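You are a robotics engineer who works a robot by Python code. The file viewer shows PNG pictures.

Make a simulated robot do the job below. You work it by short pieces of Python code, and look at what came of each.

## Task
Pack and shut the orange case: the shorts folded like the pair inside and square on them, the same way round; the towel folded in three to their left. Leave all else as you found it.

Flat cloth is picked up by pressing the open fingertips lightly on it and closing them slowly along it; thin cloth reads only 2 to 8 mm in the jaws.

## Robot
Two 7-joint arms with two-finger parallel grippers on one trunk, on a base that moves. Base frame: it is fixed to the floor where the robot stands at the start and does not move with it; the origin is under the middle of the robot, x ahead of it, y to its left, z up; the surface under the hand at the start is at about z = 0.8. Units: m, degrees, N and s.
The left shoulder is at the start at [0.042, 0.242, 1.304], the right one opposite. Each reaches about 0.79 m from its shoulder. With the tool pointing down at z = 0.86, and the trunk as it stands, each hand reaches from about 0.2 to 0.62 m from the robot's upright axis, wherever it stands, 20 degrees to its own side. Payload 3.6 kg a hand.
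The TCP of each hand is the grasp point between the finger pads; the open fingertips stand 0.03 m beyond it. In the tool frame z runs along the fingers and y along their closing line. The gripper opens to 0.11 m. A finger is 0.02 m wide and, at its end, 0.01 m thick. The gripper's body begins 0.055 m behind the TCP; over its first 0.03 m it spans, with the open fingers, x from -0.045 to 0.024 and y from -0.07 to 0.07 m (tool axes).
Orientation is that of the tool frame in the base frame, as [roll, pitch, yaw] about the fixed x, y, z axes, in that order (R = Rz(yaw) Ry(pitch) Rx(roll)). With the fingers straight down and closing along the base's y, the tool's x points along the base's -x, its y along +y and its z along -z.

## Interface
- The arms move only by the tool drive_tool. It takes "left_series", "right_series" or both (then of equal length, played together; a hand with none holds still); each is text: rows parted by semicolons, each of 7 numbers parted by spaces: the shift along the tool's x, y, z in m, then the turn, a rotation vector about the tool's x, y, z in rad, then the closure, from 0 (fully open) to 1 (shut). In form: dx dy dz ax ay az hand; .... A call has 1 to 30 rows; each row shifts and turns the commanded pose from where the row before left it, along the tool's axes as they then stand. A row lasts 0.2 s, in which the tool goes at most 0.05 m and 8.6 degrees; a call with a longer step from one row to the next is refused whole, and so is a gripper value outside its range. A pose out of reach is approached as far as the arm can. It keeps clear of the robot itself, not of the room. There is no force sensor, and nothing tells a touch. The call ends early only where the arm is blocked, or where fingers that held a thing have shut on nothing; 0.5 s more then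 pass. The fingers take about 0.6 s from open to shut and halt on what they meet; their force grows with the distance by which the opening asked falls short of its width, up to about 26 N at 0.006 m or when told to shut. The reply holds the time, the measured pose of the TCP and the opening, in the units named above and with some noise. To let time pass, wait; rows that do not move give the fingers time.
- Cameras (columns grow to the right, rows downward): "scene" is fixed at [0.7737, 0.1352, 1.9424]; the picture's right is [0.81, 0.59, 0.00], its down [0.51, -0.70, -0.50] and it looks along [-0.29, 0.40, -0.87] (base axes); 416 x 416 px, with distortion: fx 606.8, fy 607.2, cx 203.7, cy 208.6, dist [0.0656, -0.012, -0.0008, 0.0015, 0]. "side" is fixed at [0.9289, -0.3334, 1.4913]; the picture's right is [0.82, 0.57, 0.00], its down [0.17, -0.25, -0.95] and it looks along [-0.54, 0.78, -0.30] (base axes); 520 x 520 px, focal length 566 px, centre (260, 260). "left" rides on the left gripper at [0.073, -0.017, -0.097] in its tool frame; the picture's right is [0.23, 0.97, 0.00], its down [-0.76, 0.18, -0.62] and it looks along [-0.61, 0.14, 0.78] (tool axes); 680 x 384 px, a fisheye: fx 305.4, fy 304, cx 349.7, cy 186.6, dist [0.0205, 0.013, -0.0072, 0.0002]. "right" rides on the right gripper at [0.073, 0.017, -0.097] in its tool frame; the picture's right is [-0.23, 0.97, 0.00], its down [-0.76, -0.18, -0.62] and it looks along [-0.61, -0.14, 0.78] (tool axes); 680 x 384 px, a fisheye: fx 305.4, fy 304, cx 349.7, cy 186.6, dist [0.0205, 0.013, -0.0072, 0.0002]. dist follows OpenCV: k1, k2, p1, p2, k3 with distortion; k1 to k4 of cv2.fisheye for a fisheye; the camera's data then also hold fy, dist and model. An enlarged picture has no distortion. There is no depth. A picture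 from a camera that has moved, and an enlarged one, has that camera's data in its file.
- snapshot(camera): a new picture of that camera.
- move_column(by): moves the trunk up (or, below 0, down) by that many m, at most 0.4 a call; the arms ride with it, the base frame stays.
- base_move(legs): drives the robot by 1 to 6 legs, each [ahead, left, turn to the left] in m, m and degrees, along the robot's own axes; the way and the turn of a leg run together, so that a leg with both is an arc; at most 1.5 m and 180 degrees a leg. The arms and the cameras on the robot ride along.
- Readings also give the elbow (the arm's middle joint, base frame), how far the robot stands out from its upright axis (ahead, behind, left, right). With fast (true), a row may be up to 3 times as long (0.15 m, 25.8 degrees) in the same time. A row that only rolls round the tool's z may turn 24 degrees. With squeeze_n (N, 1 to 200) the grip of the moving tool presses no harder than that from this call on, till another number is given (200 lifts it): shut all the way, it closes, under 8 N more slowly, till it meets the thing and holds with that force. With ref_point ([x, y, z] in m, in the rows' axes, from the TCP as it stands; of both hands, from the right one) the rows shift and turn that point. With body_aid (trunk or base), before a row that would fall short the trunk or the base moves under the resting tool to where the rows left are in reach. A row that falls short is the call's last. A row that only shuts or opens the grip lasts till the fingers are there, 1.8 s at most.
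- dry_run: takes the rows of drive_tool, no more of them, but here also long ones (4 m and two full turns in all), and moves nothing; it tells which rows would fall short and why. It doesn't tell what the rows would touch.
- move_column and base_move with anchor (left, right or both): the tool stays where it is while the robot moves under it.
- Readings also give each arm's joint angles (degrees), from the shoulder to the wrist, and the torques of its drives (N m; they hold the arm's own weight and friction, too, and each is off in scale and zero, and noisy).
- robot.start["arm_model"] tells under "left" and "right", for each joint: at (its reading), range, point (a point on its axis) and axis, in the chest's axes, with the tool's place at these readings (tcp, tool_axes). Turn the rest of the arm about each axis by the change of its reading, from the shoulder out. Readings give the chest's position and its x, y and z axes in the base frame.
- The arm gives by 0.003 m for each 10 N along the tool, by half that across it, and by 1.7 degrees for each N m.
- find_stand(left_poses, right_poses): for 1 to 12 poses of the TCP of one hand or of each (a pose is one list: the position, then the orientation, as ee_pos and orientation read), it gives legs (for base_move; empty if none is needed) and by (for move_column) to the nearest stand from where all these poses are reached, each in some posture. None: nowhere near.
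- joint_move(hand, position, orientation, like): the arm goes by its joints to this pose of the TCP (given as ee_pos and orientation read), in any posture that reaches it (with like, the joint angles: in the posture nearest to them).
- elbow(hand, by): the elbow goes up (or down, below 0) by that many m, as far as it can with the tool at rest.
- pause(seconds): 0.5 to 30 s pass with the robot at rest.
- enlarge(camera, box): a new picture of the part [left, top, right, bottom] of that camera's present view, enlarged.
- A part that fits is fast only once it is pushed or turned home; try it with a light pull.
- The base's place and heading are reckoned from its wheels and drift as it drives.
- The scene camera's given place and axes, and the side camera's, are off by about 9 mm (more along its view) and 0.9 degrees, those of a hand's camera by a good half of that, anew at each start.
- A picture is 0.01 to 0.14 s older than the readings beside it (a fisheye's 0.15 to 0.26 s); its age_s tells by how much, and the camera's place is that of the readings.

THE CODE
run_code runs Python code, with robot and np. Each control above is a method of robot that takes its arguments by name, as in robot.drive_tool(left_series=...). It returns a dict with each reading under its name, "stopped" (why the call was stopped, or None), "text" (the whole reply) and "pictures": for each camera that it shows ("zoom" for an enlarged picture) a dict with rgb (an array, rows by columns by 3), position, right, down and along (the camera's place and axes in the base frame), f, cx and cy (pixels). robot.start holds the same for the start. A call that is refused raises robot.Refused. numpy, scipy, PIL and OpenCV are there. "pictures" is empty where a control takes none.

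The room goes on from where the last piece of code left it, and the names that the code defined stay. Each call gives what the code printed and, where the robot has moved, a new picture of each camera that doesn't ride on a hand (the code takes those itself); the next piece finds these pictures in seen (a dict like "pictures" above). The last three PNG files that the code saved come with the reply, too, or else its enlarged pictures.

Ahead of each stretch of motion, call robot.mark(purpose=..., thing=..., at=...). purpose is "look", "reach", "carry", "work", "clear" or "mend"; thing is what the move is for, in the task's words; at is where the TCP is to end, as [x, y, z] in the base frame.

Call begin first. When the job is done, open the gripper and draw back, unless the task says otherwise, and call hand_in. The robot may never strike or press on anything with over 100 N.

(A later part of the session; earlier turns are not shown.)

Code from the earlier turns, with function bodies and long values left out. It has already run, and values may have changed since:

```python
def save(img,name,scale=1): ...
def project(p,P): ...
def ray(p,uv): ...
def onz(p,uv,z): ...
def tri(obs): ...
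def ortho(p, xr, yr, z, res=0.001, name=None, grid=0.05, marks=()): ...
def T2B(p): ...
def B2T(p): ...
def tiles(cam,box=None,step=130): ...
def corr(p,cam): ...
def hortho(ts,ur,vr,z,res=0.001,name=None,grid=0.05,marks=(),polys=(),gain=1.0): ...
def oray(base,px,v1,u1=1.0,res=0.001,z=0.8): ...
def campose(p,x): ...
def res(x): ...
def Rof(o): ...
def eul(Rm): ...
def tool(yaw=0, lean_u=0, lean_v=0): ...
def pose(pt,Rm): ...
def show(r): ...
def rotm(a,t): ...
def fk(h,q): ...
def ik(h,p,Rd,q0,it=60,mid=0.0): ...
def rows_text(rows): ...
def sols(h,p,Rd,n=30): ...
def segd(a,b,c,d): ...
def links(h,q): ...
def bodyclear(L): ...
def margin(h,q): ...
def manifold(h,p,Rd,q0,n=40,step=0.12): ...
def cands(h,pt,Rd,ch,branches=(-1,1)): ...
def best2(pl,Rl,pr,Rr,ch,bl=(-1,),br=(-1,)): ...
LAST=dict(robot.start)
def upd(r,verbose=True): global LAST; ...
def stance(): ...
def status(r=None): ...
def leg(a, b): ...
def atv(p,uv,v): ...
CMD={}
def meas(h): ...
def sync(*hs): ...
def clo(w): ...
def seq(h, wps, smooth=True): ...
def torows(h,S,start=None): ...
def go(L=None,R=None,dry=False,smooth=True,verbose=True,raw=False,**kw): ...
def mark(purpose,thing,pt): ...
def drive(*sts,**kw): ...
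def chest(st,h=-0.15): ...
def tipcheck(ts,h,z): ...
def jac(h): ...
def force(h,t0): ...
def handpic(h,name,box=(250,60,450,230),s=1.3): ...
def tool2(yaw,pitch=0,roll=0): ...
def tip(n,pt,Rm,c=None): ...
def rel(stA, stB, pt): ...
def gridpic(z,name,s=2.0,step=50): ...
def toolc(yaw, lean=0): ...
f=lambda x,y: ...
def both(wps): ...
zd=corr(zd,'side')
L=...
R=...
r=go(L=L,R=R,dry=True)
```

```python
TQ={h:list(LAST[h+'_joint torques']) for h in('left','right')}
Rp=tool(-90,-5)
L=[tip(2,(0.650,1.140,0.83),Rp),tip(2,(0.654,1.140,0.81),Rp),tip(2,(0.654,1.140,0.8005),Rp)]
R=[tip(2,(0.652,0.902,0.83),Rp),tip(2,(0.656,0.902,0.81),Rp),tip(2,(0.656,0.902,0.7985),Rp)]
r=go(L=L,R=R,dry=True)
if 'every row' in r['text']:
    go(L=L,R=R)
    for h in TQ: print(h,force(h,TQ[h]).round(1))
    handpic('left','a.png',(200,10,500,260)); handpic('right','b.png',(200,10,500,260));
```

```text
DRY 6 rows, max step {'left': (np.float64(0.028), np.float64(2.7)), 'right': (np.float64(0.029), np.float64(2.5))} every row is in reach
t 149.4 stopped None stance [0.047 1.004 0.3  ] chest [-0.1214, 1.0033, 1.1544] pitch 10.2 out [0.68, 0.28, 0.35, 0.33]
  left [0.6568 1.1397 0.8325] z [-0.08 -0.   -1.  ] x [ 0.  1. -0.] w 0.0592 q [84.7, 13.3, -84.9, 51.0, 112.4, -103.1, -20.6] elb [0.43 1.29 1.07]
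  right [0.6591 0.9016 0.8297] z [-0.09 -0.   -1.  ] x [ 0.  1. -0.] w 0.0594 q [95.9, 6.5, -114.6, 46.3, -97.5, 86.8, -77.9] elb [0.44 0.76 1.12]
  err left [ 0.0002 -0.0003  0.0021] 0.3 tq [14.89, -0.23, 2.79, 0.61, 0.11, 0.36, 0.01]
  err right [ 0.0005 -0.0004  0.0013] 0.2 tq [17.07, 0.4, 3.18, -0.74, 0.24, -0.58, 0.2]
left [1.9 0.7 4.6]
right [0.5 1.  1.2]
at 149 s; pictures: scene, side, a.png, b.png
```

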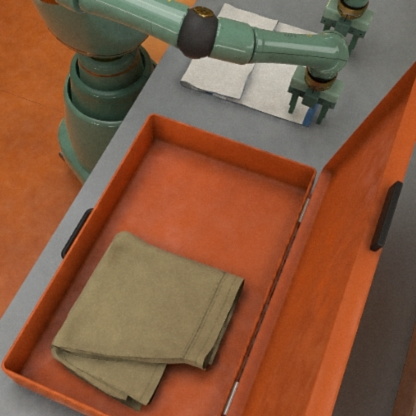

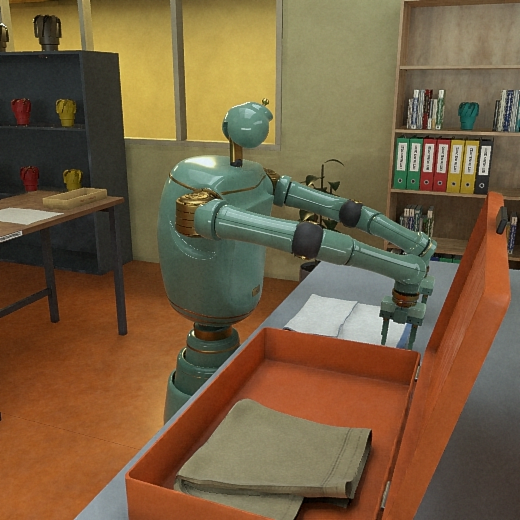

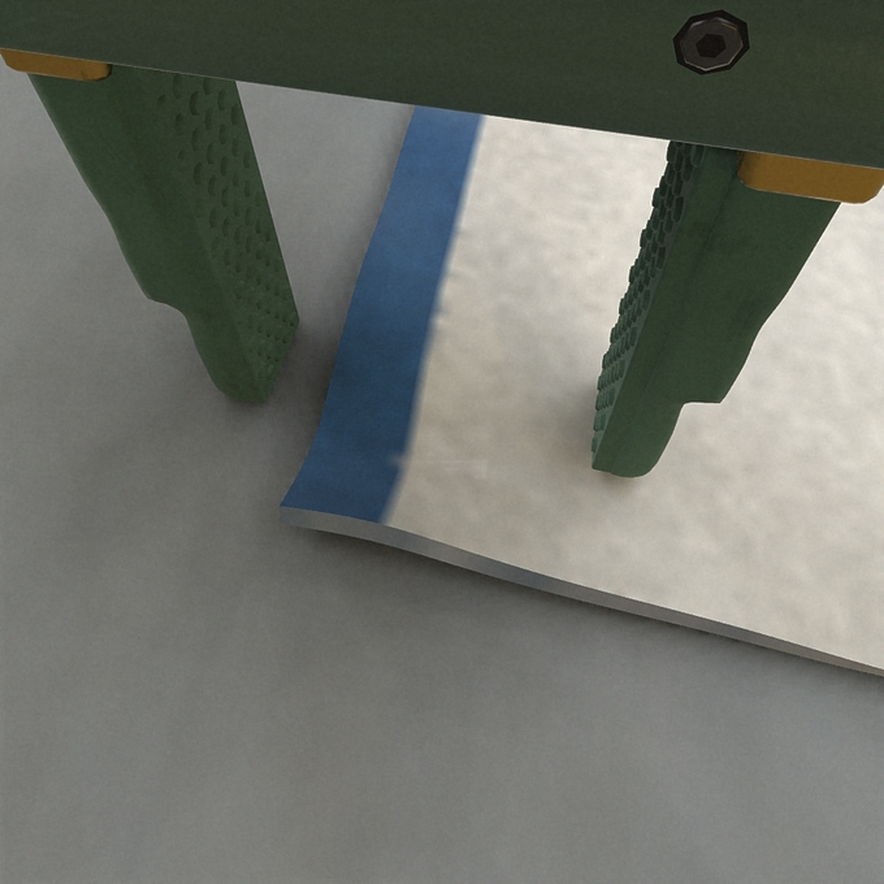

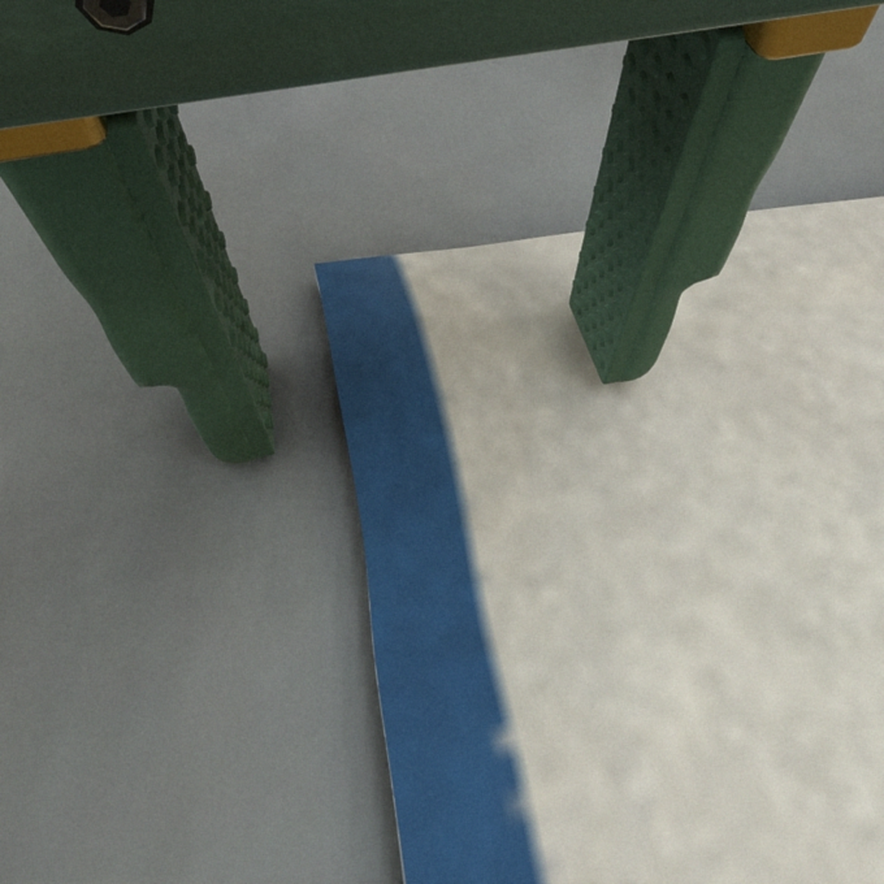

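```python
go(L=[tip(9,(0.632,1.140,0.8005),Rp,1.0),(2,None,None,None)],R=[tip(9,(0.634,0.902,0.7978),Rp,1.0),(2,None,None,None)],smooth=False)
handpic('left','a.png',(200,10,500,260)); handpic('right','b.png',(200,10,500,260));
hortho(tiles('scene',[140,0,416,180],100),(0.24,0.80),(0.75,1.35),0.807,0.0006,'c.png');
```

```text
t 151.7 stopped None stance [0.047 1.004 0.3  ] chest [-0.1206, 1.0033, 1.1542] pitch 10.3 out [0.66, 0.28, 0.38, 0.35]
  left [0.6357 1.1396 0.8319] z [-0.09 -0.   -1.  ] x [ 0.  1. -0.] w 0.0077 q [84.2, 17.8, -85.7, 61.0, 112.7, -103.2, -14.8] elb [0.43 1.32 1.07]
  right [0.6385 0.9018 0.8292] z [-0.09  0.   -1.  ] x [0. 1. 0.] w 0.0064 q [97.4, 10.8, -114.5, 57.3, -99.0, 84.2, -70.5] elb [0.45 0.73 1.12]
  err left [ 0.0011 -0.0004  0.0015] 0.2 tq [15.4, 0.66, 3.11, 0.09, 0.06, -0.19, -0.06]
  err right [ 0.0019 -0.0002  0.0015] 0.1 tq [14.39, 0.66, 2.63, -0.24, 0.4, 0.14, 0.24]
at 152 s; pictures: scene, side, a.png, b.png, c.png
```

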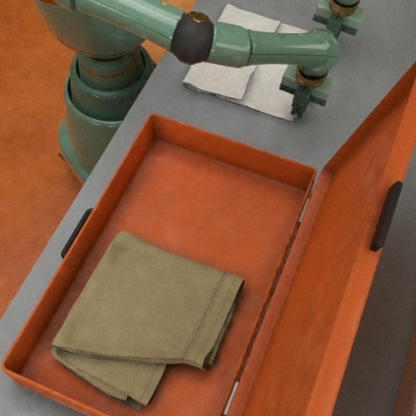

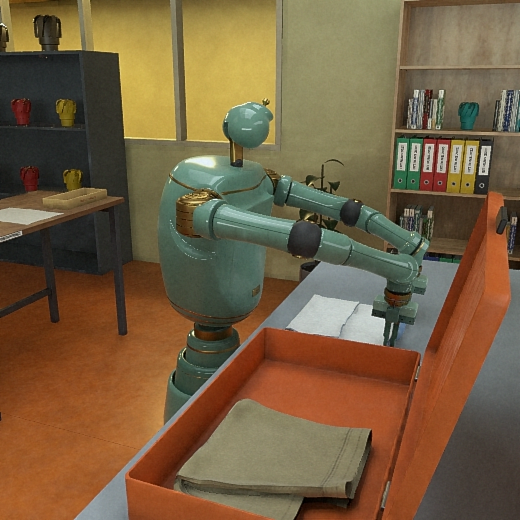

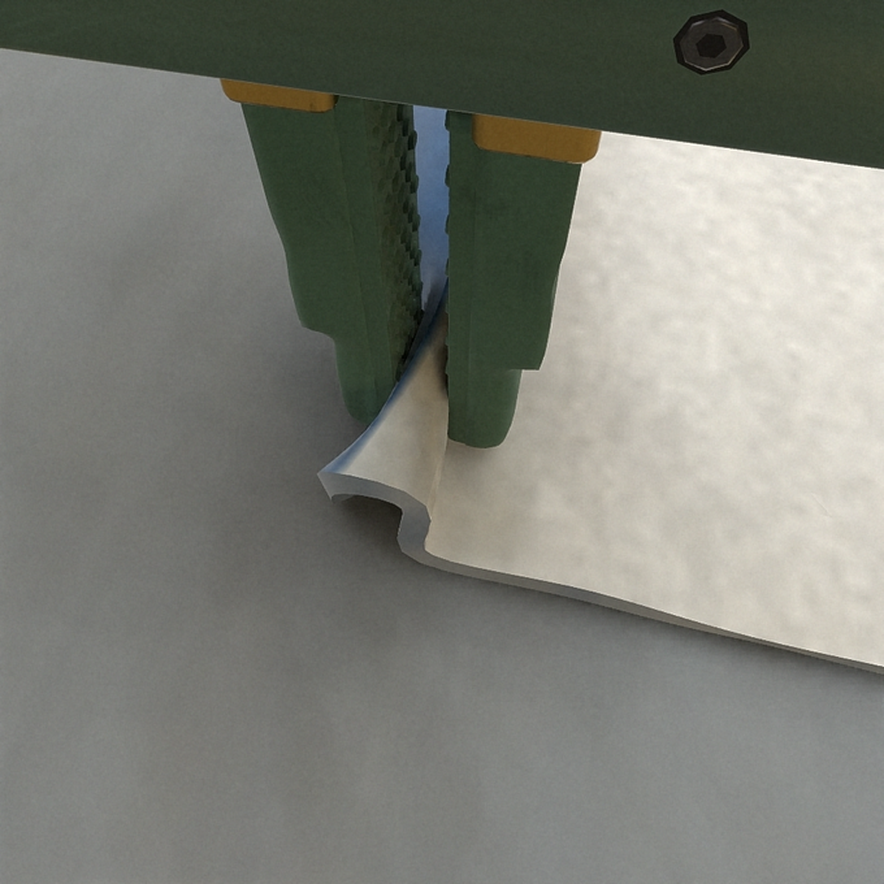

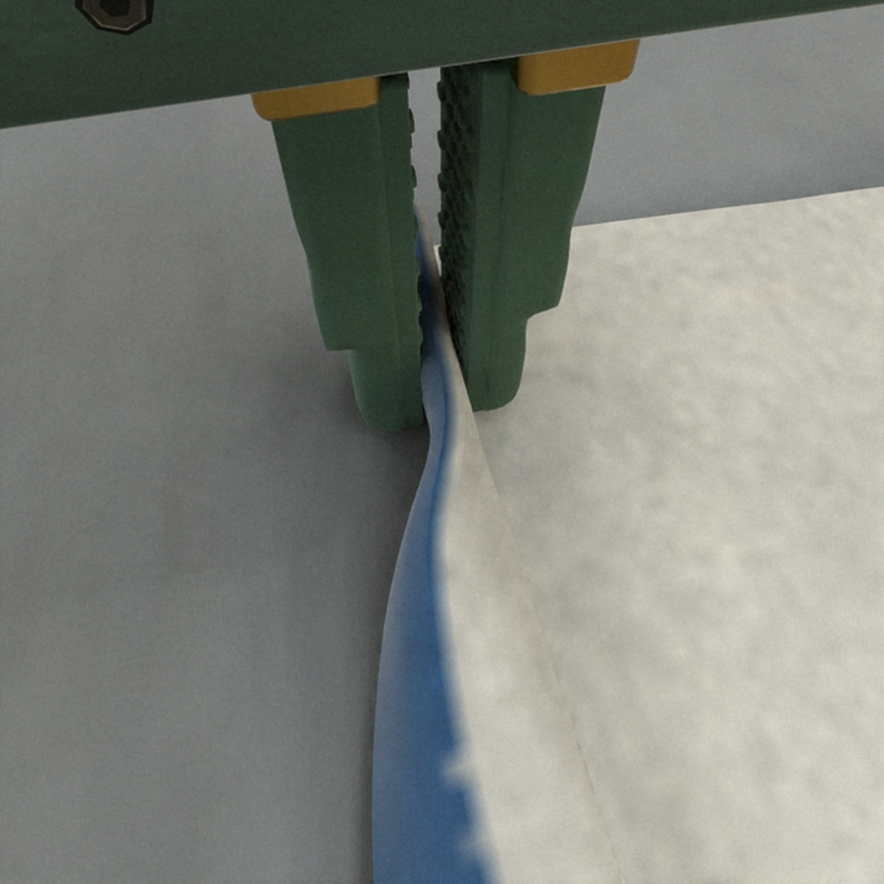

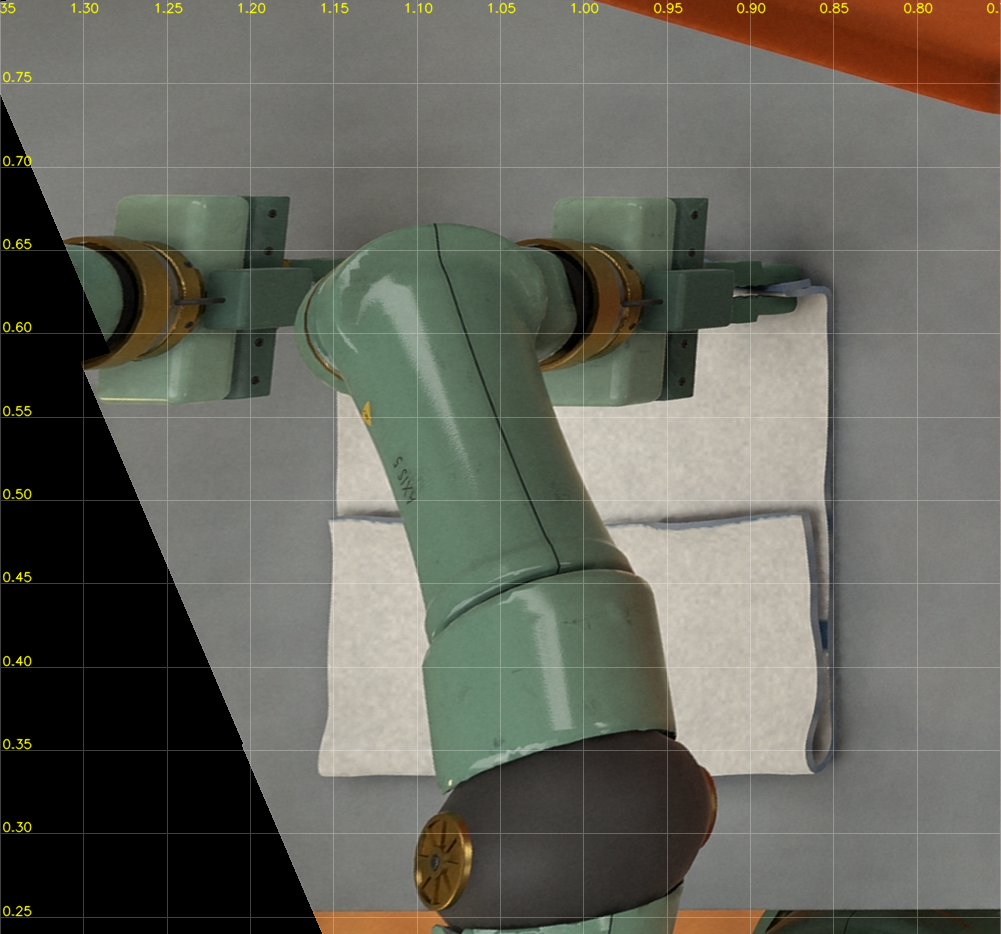

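```python
VL,VR=1.138,0.900
mark('work','towel',[0.39,1.138,0.862])
a=both([(2,0.626,0.828,-3,None),(2,0.585,0.882,3,None),(3,0.50,0.905,14,None),(2,0.44,0.875,24,None),(2,0.402,0.835,28,None)])
r=go(**a,dry=True)
if 'every row' in r['text']:
    go(**a)
    hortho(tiles('scene',[140,0,416,180],100),(0.24,0.70),(0.75,1.35),0.815,0.0006,'a.png')
    handpic('left','b.png',(170,0,560,260)); handpic('right','c.png',(170,0,560,260));
```

```text
DRY 11 rows, max step {'left': (np.float64(0.034), np.float64(5.0)), 'right': (np.float64(0.034), np.float64(5.0))} left hand would fall short: row 11 (row 11: joint 4 at its end (1 is at the shoulder); short by 0.028 m and 2.0 degrees; the last pose is in reach with the trunk moved by 0.05 m; with body_aid the robot looks for a place from which the rows are in reach)
at 152 s; pictures: scene, side
```

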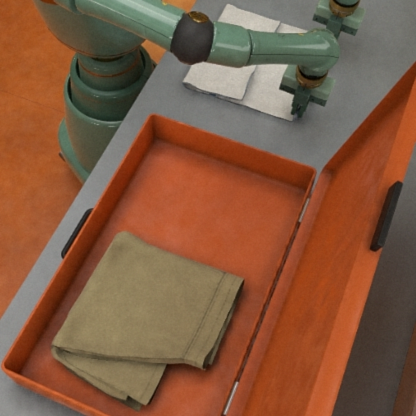

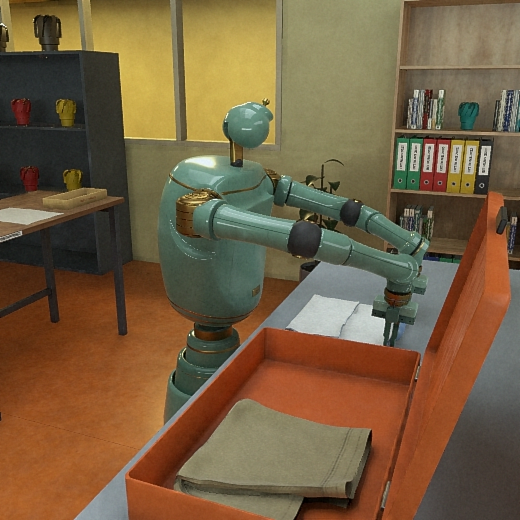

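```python
for le in (16,12,8):
    a=both([(2,0.626,0.828,-3,None),(2,0.585,0.882,2,None),(3,0.50,0.905,9,None),(2,0.44,0.875,le-2,None),(2,0.402,0.835,le,None)])
    r=go(**a,dry=True)
    if 'every row' in r['text']: break
if 'every row' in r['text']:
    go(**a)
    hortho(tiles('scene',[140,0,416,180],100),(0.24,0.70),(0.75,1.35),0.815,0.0006,'a.png')
    handpic('left','b.png',(170,0,560,260)); handpic('right','c.png',(170,0,560,260));
```

```text
DRY 11 rows, max step {'left': (np.float64(0.033), np.float64(2.5)), 'right': (np.float64(0.033), np.float64(2.5))} every row is in reach
t 154.4 stopped None stance [0.047 1.004 0.3  ] chest [-0.1201, 1.0036, 1.1541] pitch 10.3 out [0.44, 0.28, 0.48, 0.42]
  left [0.3941 1.1384 0.8643] z [ 0.27 -0.   -0.96] x [0.01 1.   0.  ] w 0.0076 q [86.2, 39.5, -101.9, 140.5, 86.4, -108.0, 47.7] elb [0.38 1.42 1.08]
  right [0.3945 0.9001 0.8624] z [ 0.27  0.   -0.96] x [0. 1. 0.] w 0.0064 q [108.0, 24.9, -123.0, 138.1, -148.5, 86.4, 5.7] elb [0.43 0.66 1.17]
  err left [0.0003 0.0004 0.0005] 0.7 tq [11.49, 0.86, 4.35, 1.67, -0.41, -0.31, 0.07]
  err right [ 0.0008  0.0001 -0.0014] 0.1 tq [11.7, 1.39, 4.13, 1.34, 0.02, -0.21, 0.23]
at 155 s; pictures: scene, side, a.png, b.png, c.png
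```

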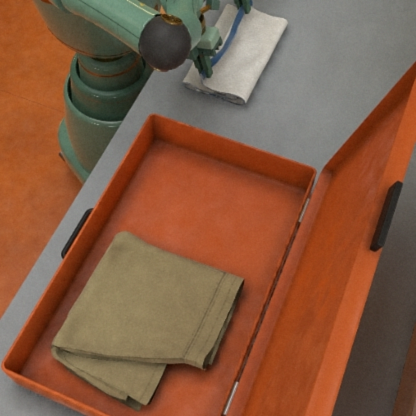

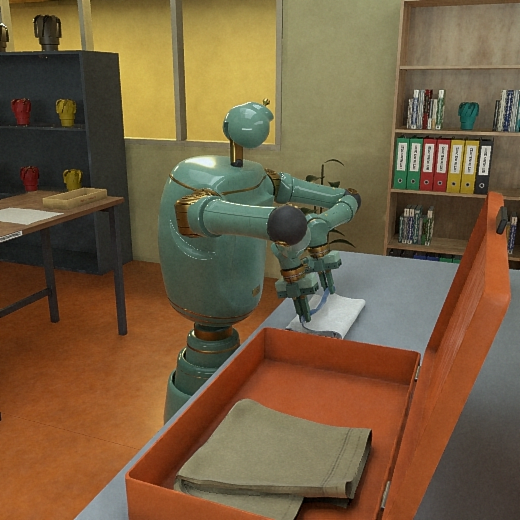

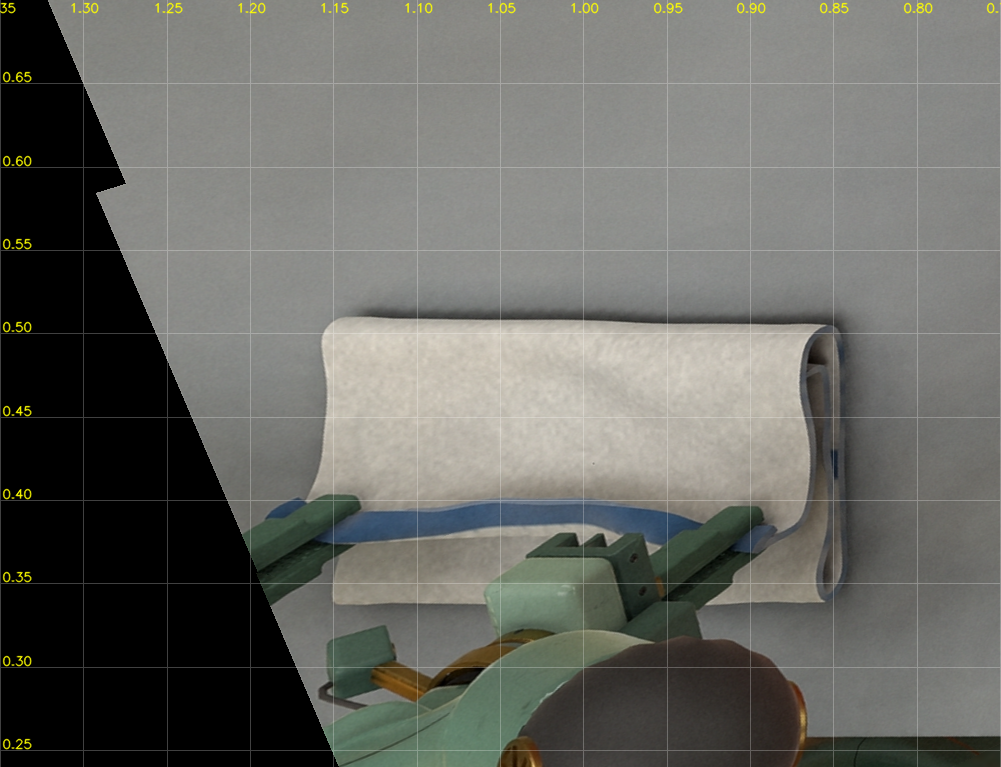

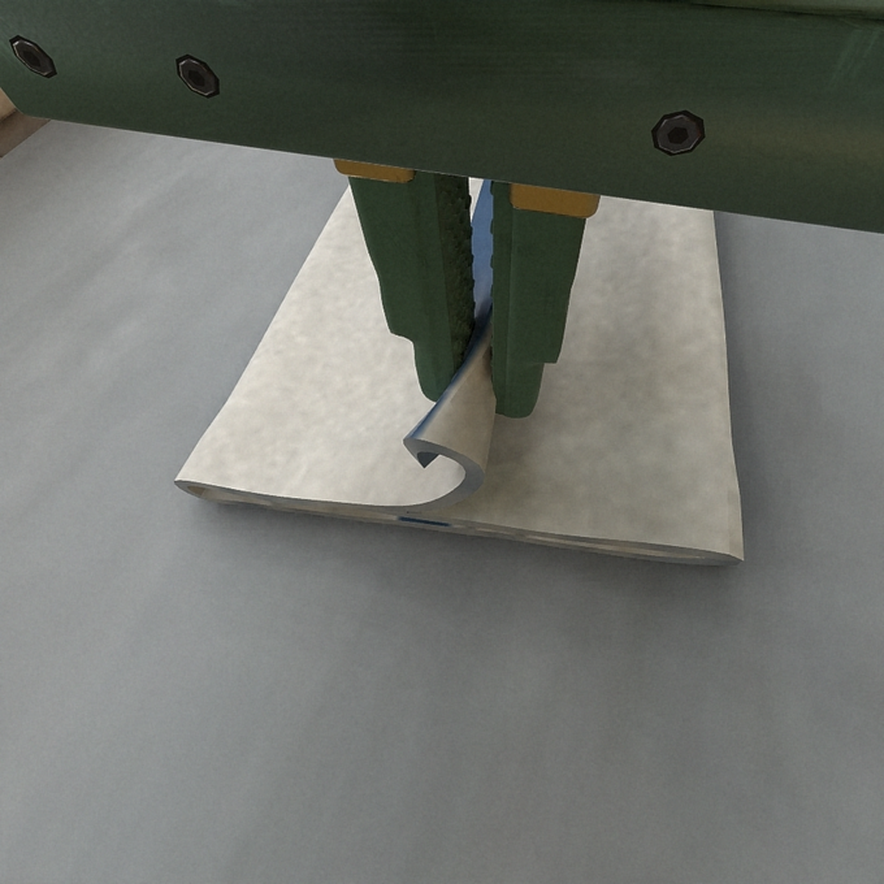

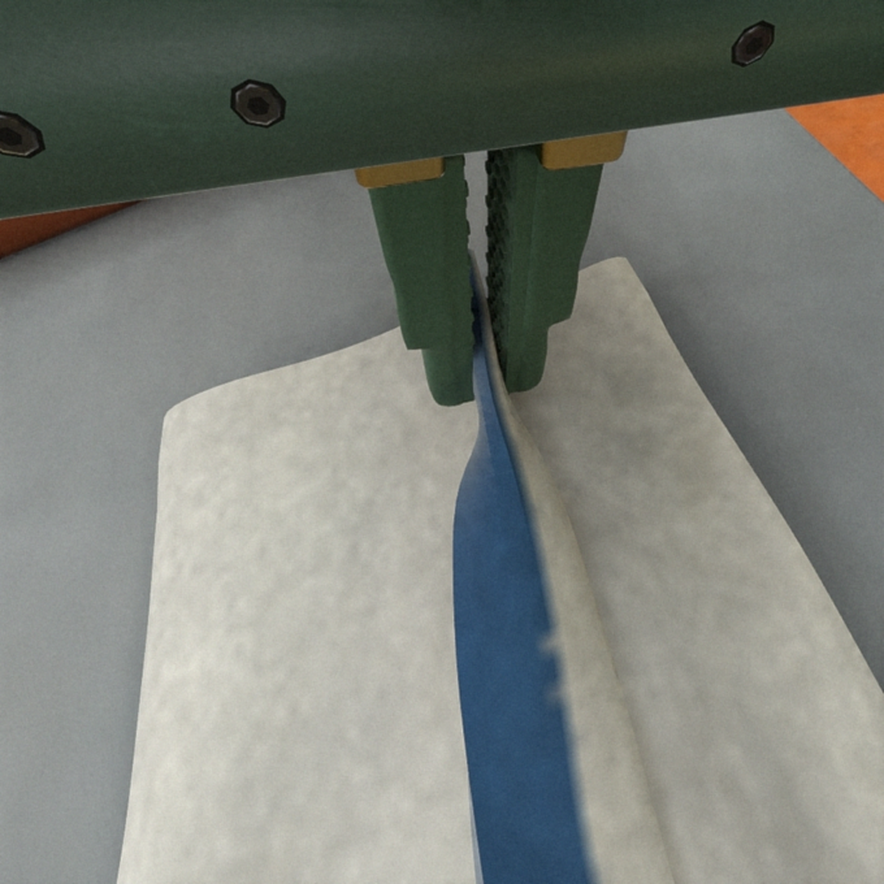

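```python
mark('clear','towel',[0.37,1.13,0.93])
a=both([(3,0.385,0.832,4,clo(0.075)),(3,0.335,0.826,-2,None),(1,0.325,0.835,-4,None),(3,0.365,0.90,0,clo(0.065))])
r=go(**a,dry=True)
if 'every row' in r['text']:
    go(**a)
    hortho(tiles('left',[100,0,680,280],190),(0.28,0.58),(0.80,1.25),0.818,0.0005,'a.png')
    hortho(tiles('right',[100,0,680,280],190),(0.28,0.58),(0.80,1.25),0.818,0.0005,'b.png')
    hortho(tiles('scene',[140,0,416,180],100),(0.24,0.70),(0.75,1.35),0.815,0.0006,'c.png')
for hh in (-0.15,-0.08):
  for hd in (-30,-40,-50):
    for vb in (0.62,0.68,0.74,0.80):
        out=[]
        for v,z,le in [(0.50,1.06,-10),(0.47,0.96,-20),(0.57,0.865,-10)]:
            b=best2((0.65,v,z),tool(-180,0,le),(0.425,v,z),tool(-180,0,le),chest((0.05,vb,hd),hh),(-1,),(1,))
            out.append(None if not b else round(float(b[0]),3))
        print(hh,hd,vb,out)
```

```text
DRY 10 rows, max step {'left': (np.float64(0.025), np.float64(4.0)), 'right': (np.float64(0.025), np.float64(4.0))} every row is in reach
t 157.2 stopped None stance [0.047 1.004 0.3  ] chest [-0.1201, 1.0035, 1.1544] pitch 10.3 out [0.42, 0.28, 0.48, 0.45]
  left [0.3662 1.1387 0.9313] z [-0.01  0.   -1.  ] x [0. 1. 0.] w 0.065 q [99.4, 40.1, -96.3, 140.1, 117.4, -104.2, 42.4] elb [0.39 1.43 1.14]
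  right [0.3656 0.8992 0.9289] z [-0.  0. -1.] x [-0.  1.  0.] w 0.0654 q [114.1, 31.0, -110.8, 138.1, -116.7, 85.5, -9.4] elb [0.41 0.63 1.21]
  err left [0.0012 0.0007 0.0013] 0.5 tq [11.61, -0.02, 4.26, 0.1, -0.18, 0.05, 0.03]
  err right [ 0.0006 -0.0008 -0.0011] 0.3 tq [11.42, 0.23, 4.58, 0.2, 0.08, -0.18, 0.28]
-0.15 -30 0.62 [0.05, 0.052, 0.015]
-0.15 -30 0.68 [0.067, 0.072, 0.048]
-0.15 -30 0.74 [0.083, 0.084, 0.07]
-0.15 -30 0.8 [0.042, 0.065, 0.087]
-0.15 -40 0.62 [0.015, 0.013, None]
-0.15 -40 0.68 [0.042, 0.042, 0.009]
-0.15 -40 0.74 [0.061, 0.063, 0.039]
-0.15 -40 0.8 [0.072, 0.073, 0.064]
-0.15 -50 0.62 [None, None, None]
-0.15 -50 0.68 [None, None, None]
-0.15 -50 0.74 [0.027, 0.026, None]
-0.15 -50 0.8 [0.045, 0.048, 0.023]
-0.08 -30 0.62 [0.055, 0.05, 0.011]
-0.08 -30 0.68 [0.073, 0.069, 0.041]
-0.08 -30 0.74 [0.083, 0.081, 0.066]
-0.08 -30 0.8 [None, None, 0.072]
-0.08 -40 0.62 [0.015, 0.013, None]
-0.08 -40 0.68 [0.044, 0.038, 0.007]
-0.08 -40 0.74 [0.065, 0.064, 0.034]
-0.08 -40 0.8 [0.077, 0.076, 0.057]
-0.08 -50 0.62 [None, None, None]
-0.08 -50 0.68 [None, None, None]
-0.08 -50 0.74 [0.026, 0.022, None]
-0.08 -50 0.8 [0.046, 0.043, 0.016]
at 157 s; pictures: scene, side, a.png, b.png, c.png
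```

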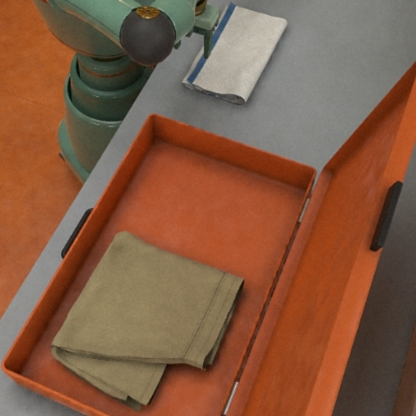

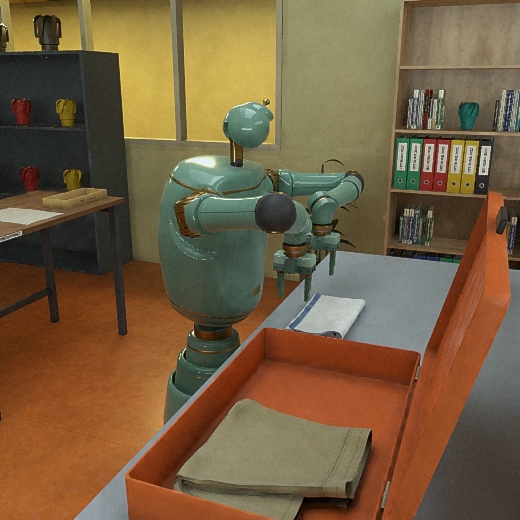

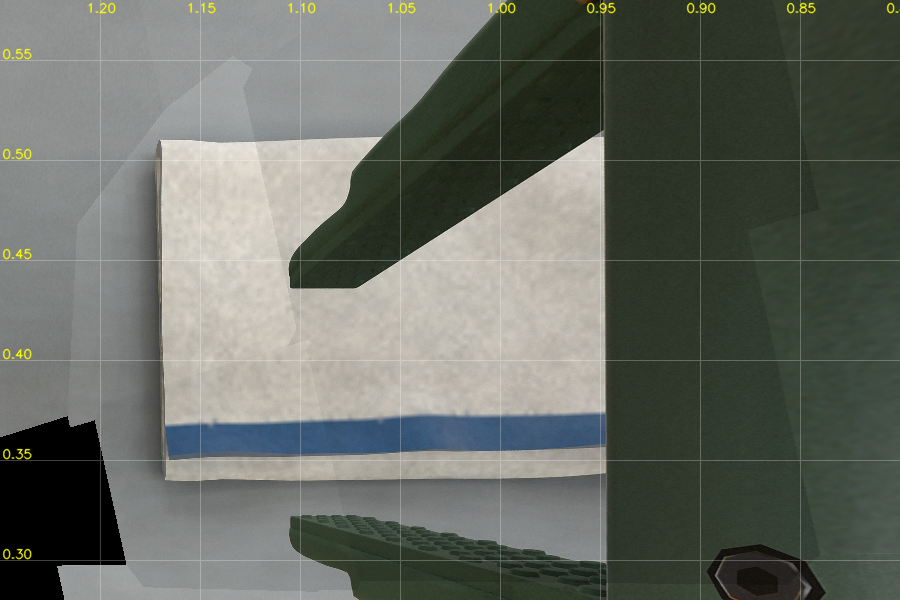

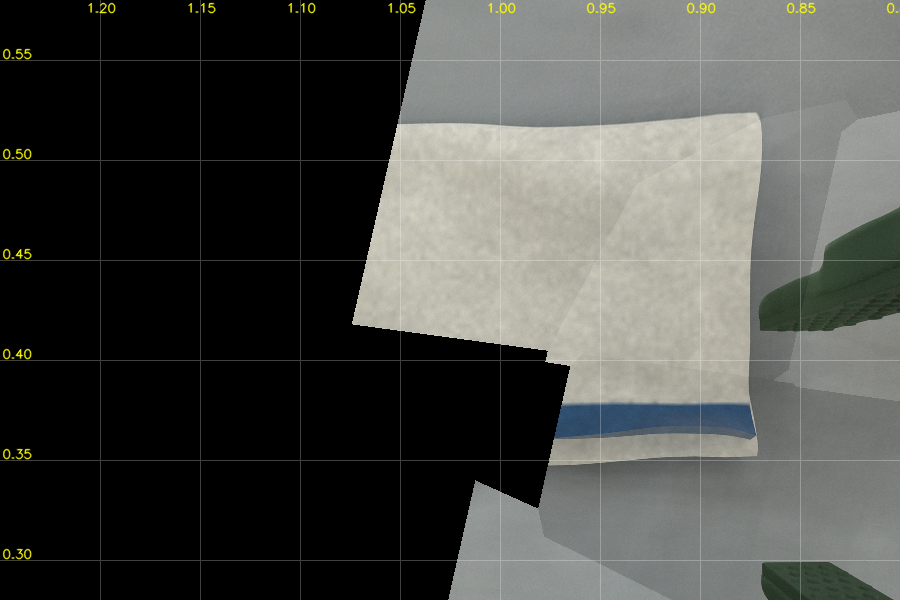

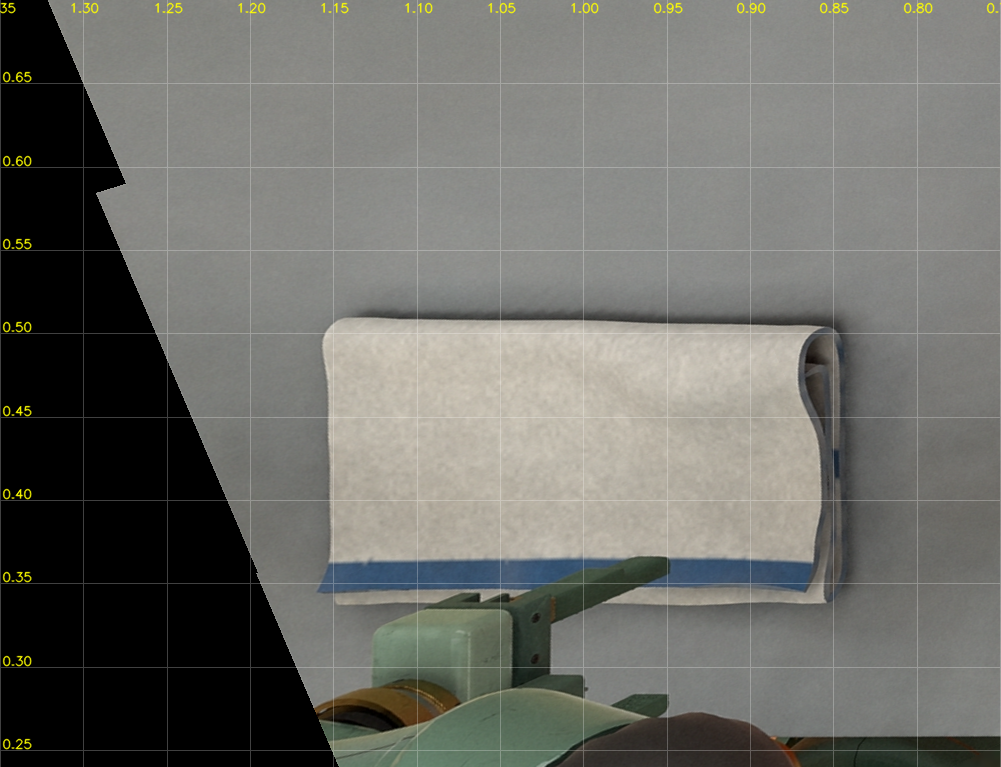

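```python
TQ={h:list(LAST[h+'_joint torques']) for h in('left','right')}
mark('reach','towel',[0.394,1.13,0.836])
Rp=tool(-88)
L=[tip(2,(0.392,1.131,0.845),Rp,clo(0.06)),tip(2,(0.394,1.13,0.818),Rp),tip(2,(0.394,1.13,0.8055),Rp)]
R=[tip(2,(0.400,0.909,0.845),Rp,clo(0.06)),tip(2,(0.402,0.91,0.818),Rp),tip(2,(0.402,0.91,0.8035),Rp)]
go(L=L,R=R)
for h in TQ: print(h,force(h,TQ[h]).round(1))
handpic('left','a.png',(200,10,500,260)); handpic('right','b.png',(200,10,500,260));
```

```text
t 158.9 stopped None stance [0.047 1.004 0.3  ] chest [-0.1212, 1.0032, 1.154] pitch 10.2 out [0.44, 0.28, 0.48, 0.43]
  left [0.3941 1.1305 0.8391] z [-0. -0. -1.] x [-0.03  1.    0.  ] w 0.0587 q [83.9, 37.9, -99.1, 128.9, 99.0, -100.6, 35.9] elb [0.38 1.42 1.07]
  right [0.4023 0.9099 0.8367] z [ 0.  0. -1.] x [-0.03  1.    0.  ] w 0.0594 q [103.0, 26.3, -118.9, 124.9, -126.8, 77.9, -12.5] elb [0.43 0.65 1.15]
  err left [0.0001 0.0005 0.0036] 0.1 tq [10.28, 0.86, 3.03, 0.76, -0.27, 0.15, 0.06]
  err right [ 0.0003 -0.0001  0.0032] 0.2 tq [10.18, 0.7, 2.95, 0.84, 0.05, -0.47, 0.23]
left [ 2.6 -2.6  1.3]
right [1.5 1.7 3.2]
at 159 s; pictures: scene, side, a.png, b.png
```

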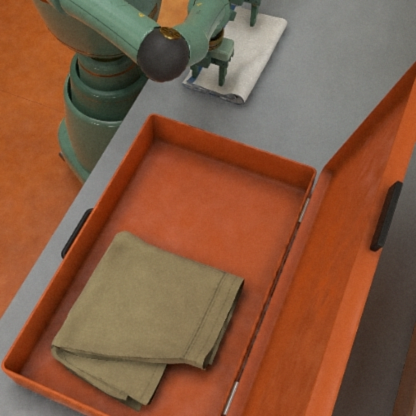

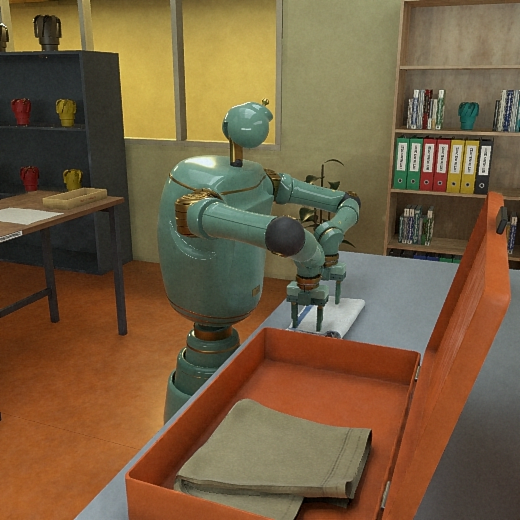

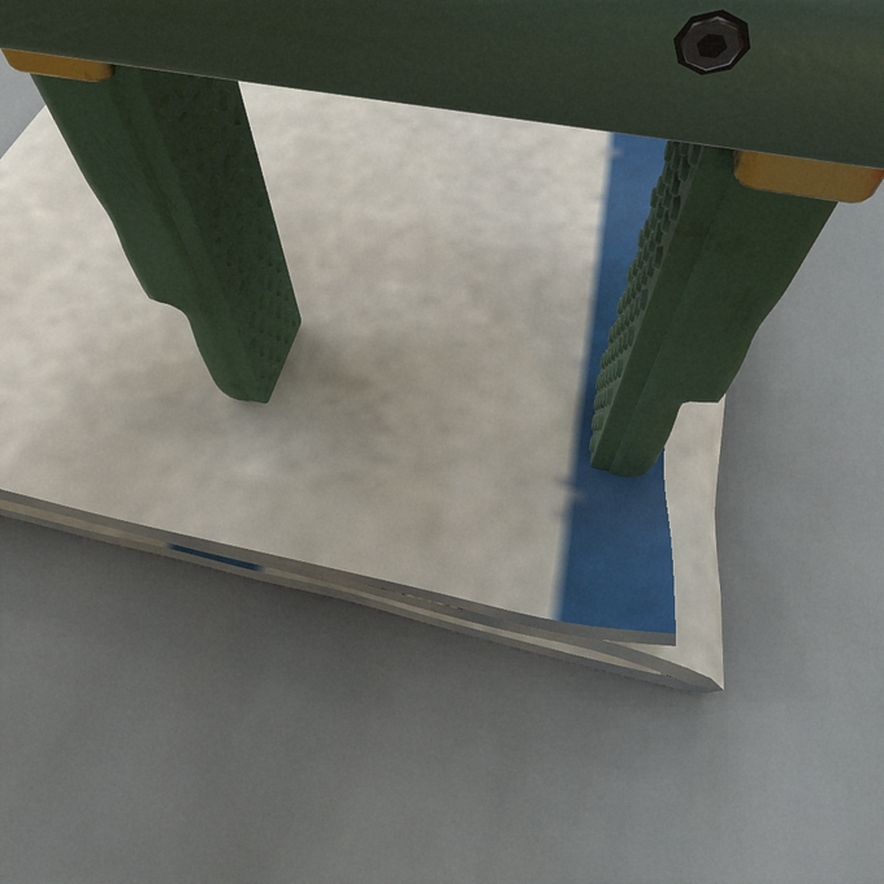

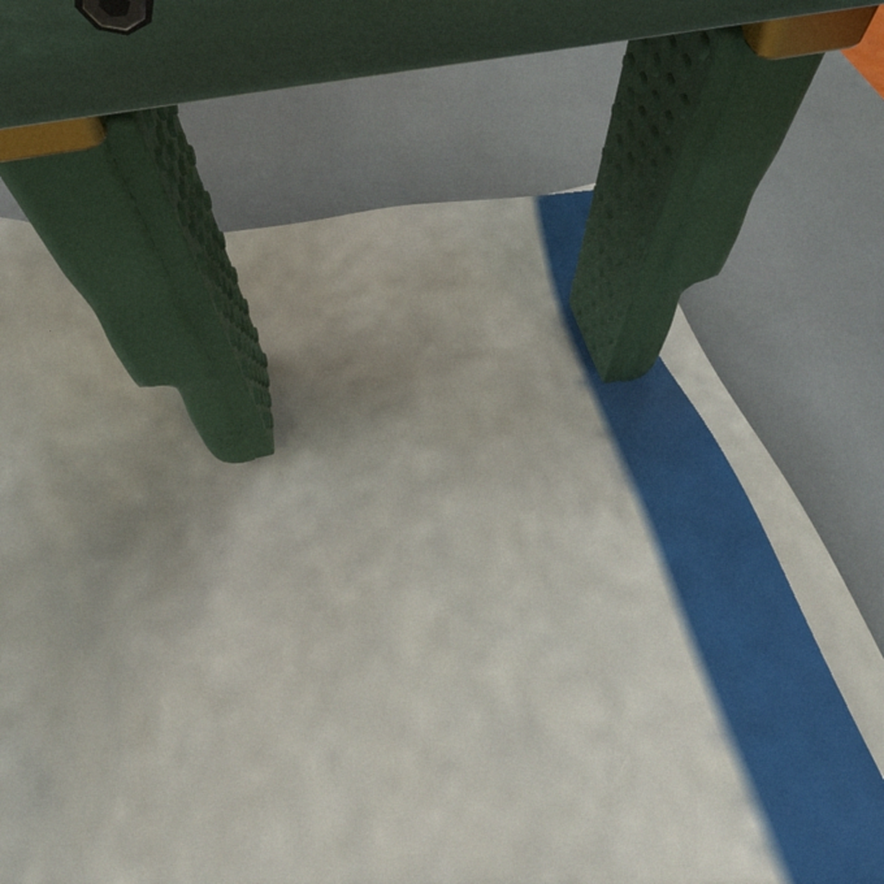

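```python
go(L=[(9,None,None,1.0),(2,None,None,None)],R=[(9,None,None,1.0),(2,None,None,None)],smooth=False)
handpic('left','a.png',(200,10,500,260)); handpic('right','b.png',(200,10,500,260));
zs=robot.enlarge(camera='scene',box=[180,45,260,115])['pictures']['zoom']; gridpic(zs,'c.png',2.2)
```

```text
t 162.8 stopped None stance [0.047 1.004 0.3  ] chest [-0.1208, 1.0033, 1.1537] pitch 10.3 out [0.44, 0.28, 0.48, 0.43]
  left [0.3942 1.1296 0.8397] z [-0. -0. -1.] x [-0.03  1.    0.  ] w 0.0115 q [84.2, 37.7, -99.2, 129.0, 99.1, -100.7, 36.0] elb [0.38 1.42 1.07]
  right [0.4032 0.9105 0.8364] z [ 0.01  0.01 -1.  ] x [-0.03  1.    0.01] w 0.0122 q [103.0, 26.3, -118.9, 125.0, -127.0, 77.8, -12.4] elb [0.43 0.65 1.15]
  err left [ 0.0002 -0.0004  0.0042] 0.3 tq [9.21, 1.66, 1.81, 0.9, -0.06, -0.23, 0.0]
  err right [0.0012 0.0005 0.0029] 0.4 tq [9.42, 1.07, 1.7, 1.13, 0.37, 0.08, 0.23]
at 163 s; pictures: scene, side, a.png, b.png, c.png
```

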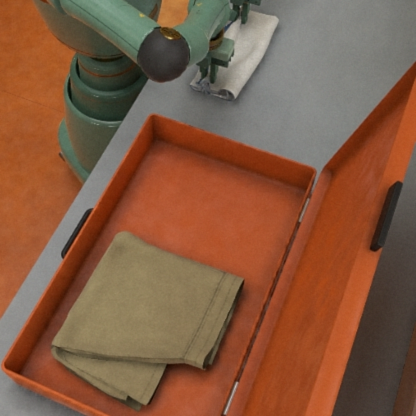

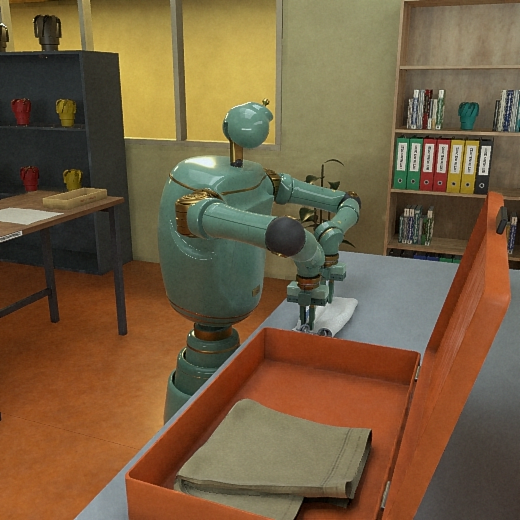

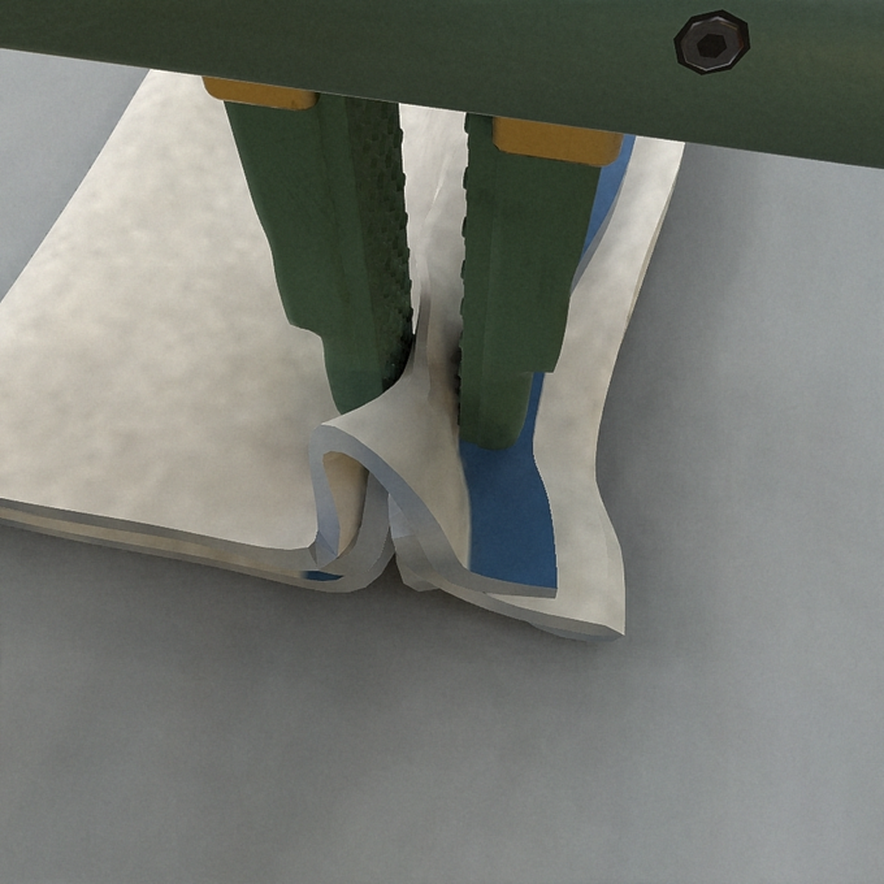

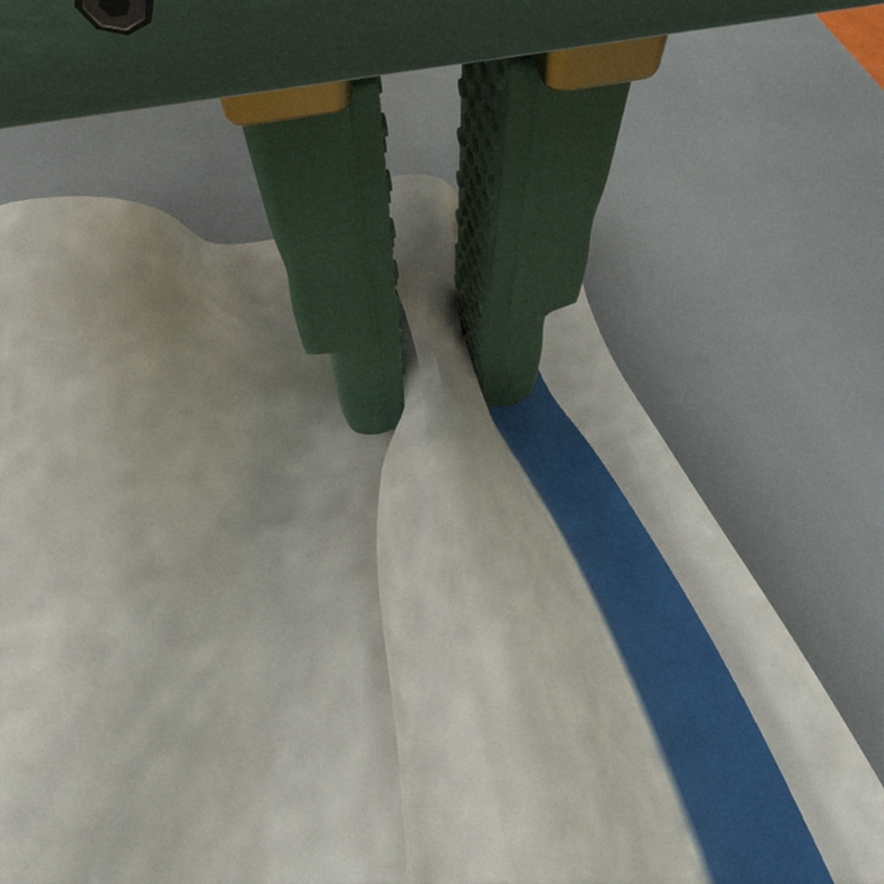

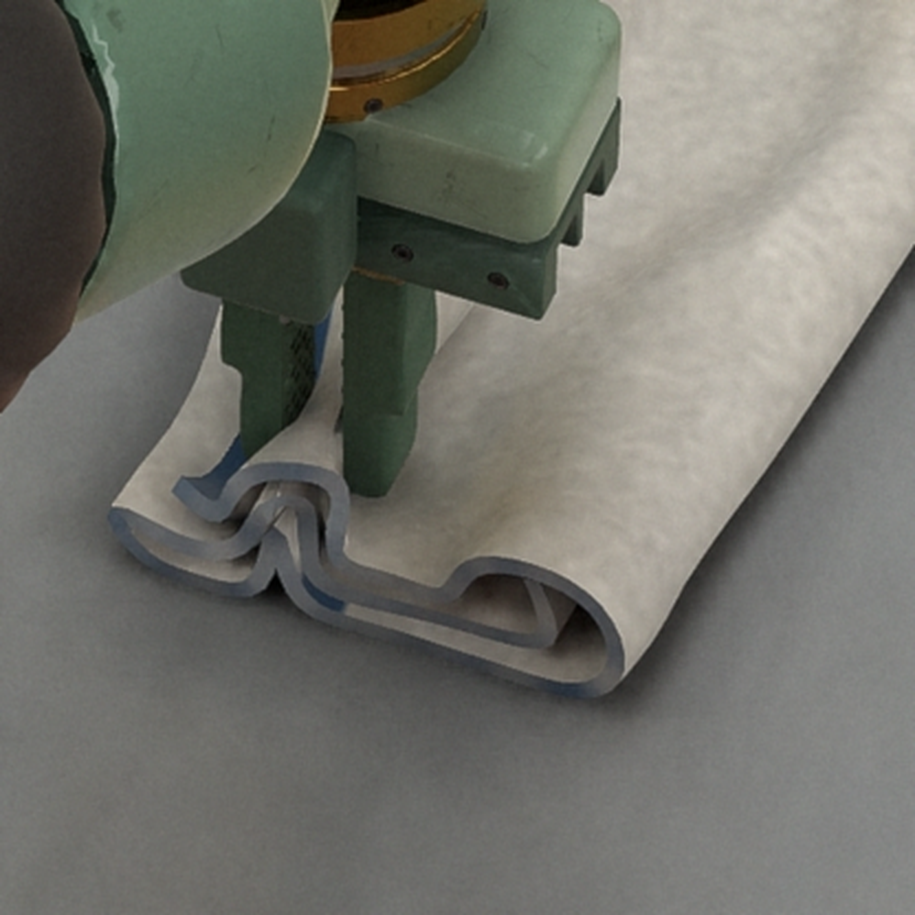

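```python
sA=stance(); sB=(0.05,0.77,-30.0)
pl=rel(sA,sB,(0.655,0.54,1.05)); pr=rel(sA,sB,(0.435,0.54,1.05)); print(pl,pr)
c0=(CMD['left'][0]+CMD['right'][0])/2; c1=(pl+pr)/2
ang0=2.0; ang1=-90+(sA[2]-sB[2])
def pair(c,ang,lean=0):
    d=np.array([-np.sin(np.radians(ang)),np.cos(np.radians(ang)),0])*0.1095
    return c+d,c-d,toolc(-90+ang,lean)
L=[];R=[]
for t,z,ta in [(0.0,0.85,0),(0.02,0.875,0),(0.06,0.91,0.02),(0.13,0.945,0.08),(0.24,0.975,0.18),(0.36,1.0,0.3),(0.5,1.02,0.43),(0.63,1.035,0.56),(0.75,1.043,0.69),(0.86,1.048,0.81),(0.95,1.05,0.92),(1,1.05,1)]:
    c=c0+(c1-c0)*t; c[2]=z; a,b,Rm=pair(c,ang0+(ang1-ang0)*ta,10*min(1,t*2))
    L.append((1,a,Rm,None)); R.append((1,b,Rm,None))
mark('carry','towel',[0.655,0.58,0.865])
r=go(L=L,R=R,dry=True,smooth=False)
if 'every row' in r['text']:
    go(L=L,R=R,smooth=False)
    zd=robot.enlarge(camera='side',box=[270,200,450,370])['pictures']['zoom']; gridpic(zd,'a.png',2); zd=corr(zd,'side')
    handpic('left','b.png',(200,10,500,260)); handpic('right','c.png',(200,10,500,260));
```

```text
[0.68576703 1.11079248 1.05      ] [0.49582001 0.9997964  1.05      ]
DRY 12 rows, max step {'left': (np.float64(0.046), np.float64(8.5)), 'right': (np.float64(0.036), np.float64(8.5))} every row is in reach
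t 165.7 stopped None stance [0.047 1.004 0.3  ] chest [-0.1202, 1.0036, 1.155] pitch 10.3 out [0.71, 0.28, 0.37, 0.31]
  left [0.6864 1.11   1.0489] z [ 0.08 -0.15 -0.99] x [ 0.86  0.5  -0.01] w 0.0097 q [99.1, 13.7, -67.7, 56.3, 122.4, -122.0, -66.8] elb [0.44 1.3  1.16]
  right [0.4979 1.0004 1.0498] z [ 0.09 -0.15 -0.98] x [ 0.86  0.51 -0.  ] w 0.0118 q [124.2, 8.3, -101.4, 95.9, -107.1, 107.5, 19.4] elb [0.42 0.75 1.27]
  err left [ 0.001  -0.0006 -0.0011] 0.7 tq [19.47, 1.78, 4.56, 0.86, -0.54, -0.01, -0.12]
  err right [ 0.0016  0.0003 -0.0002] 0.1 tq [14.2, 2.43, 5.51, -2.0, 0.41, 0.33, 0.37]
at 166 s; pictures: scene, side, a.png, b.png, c.png
```

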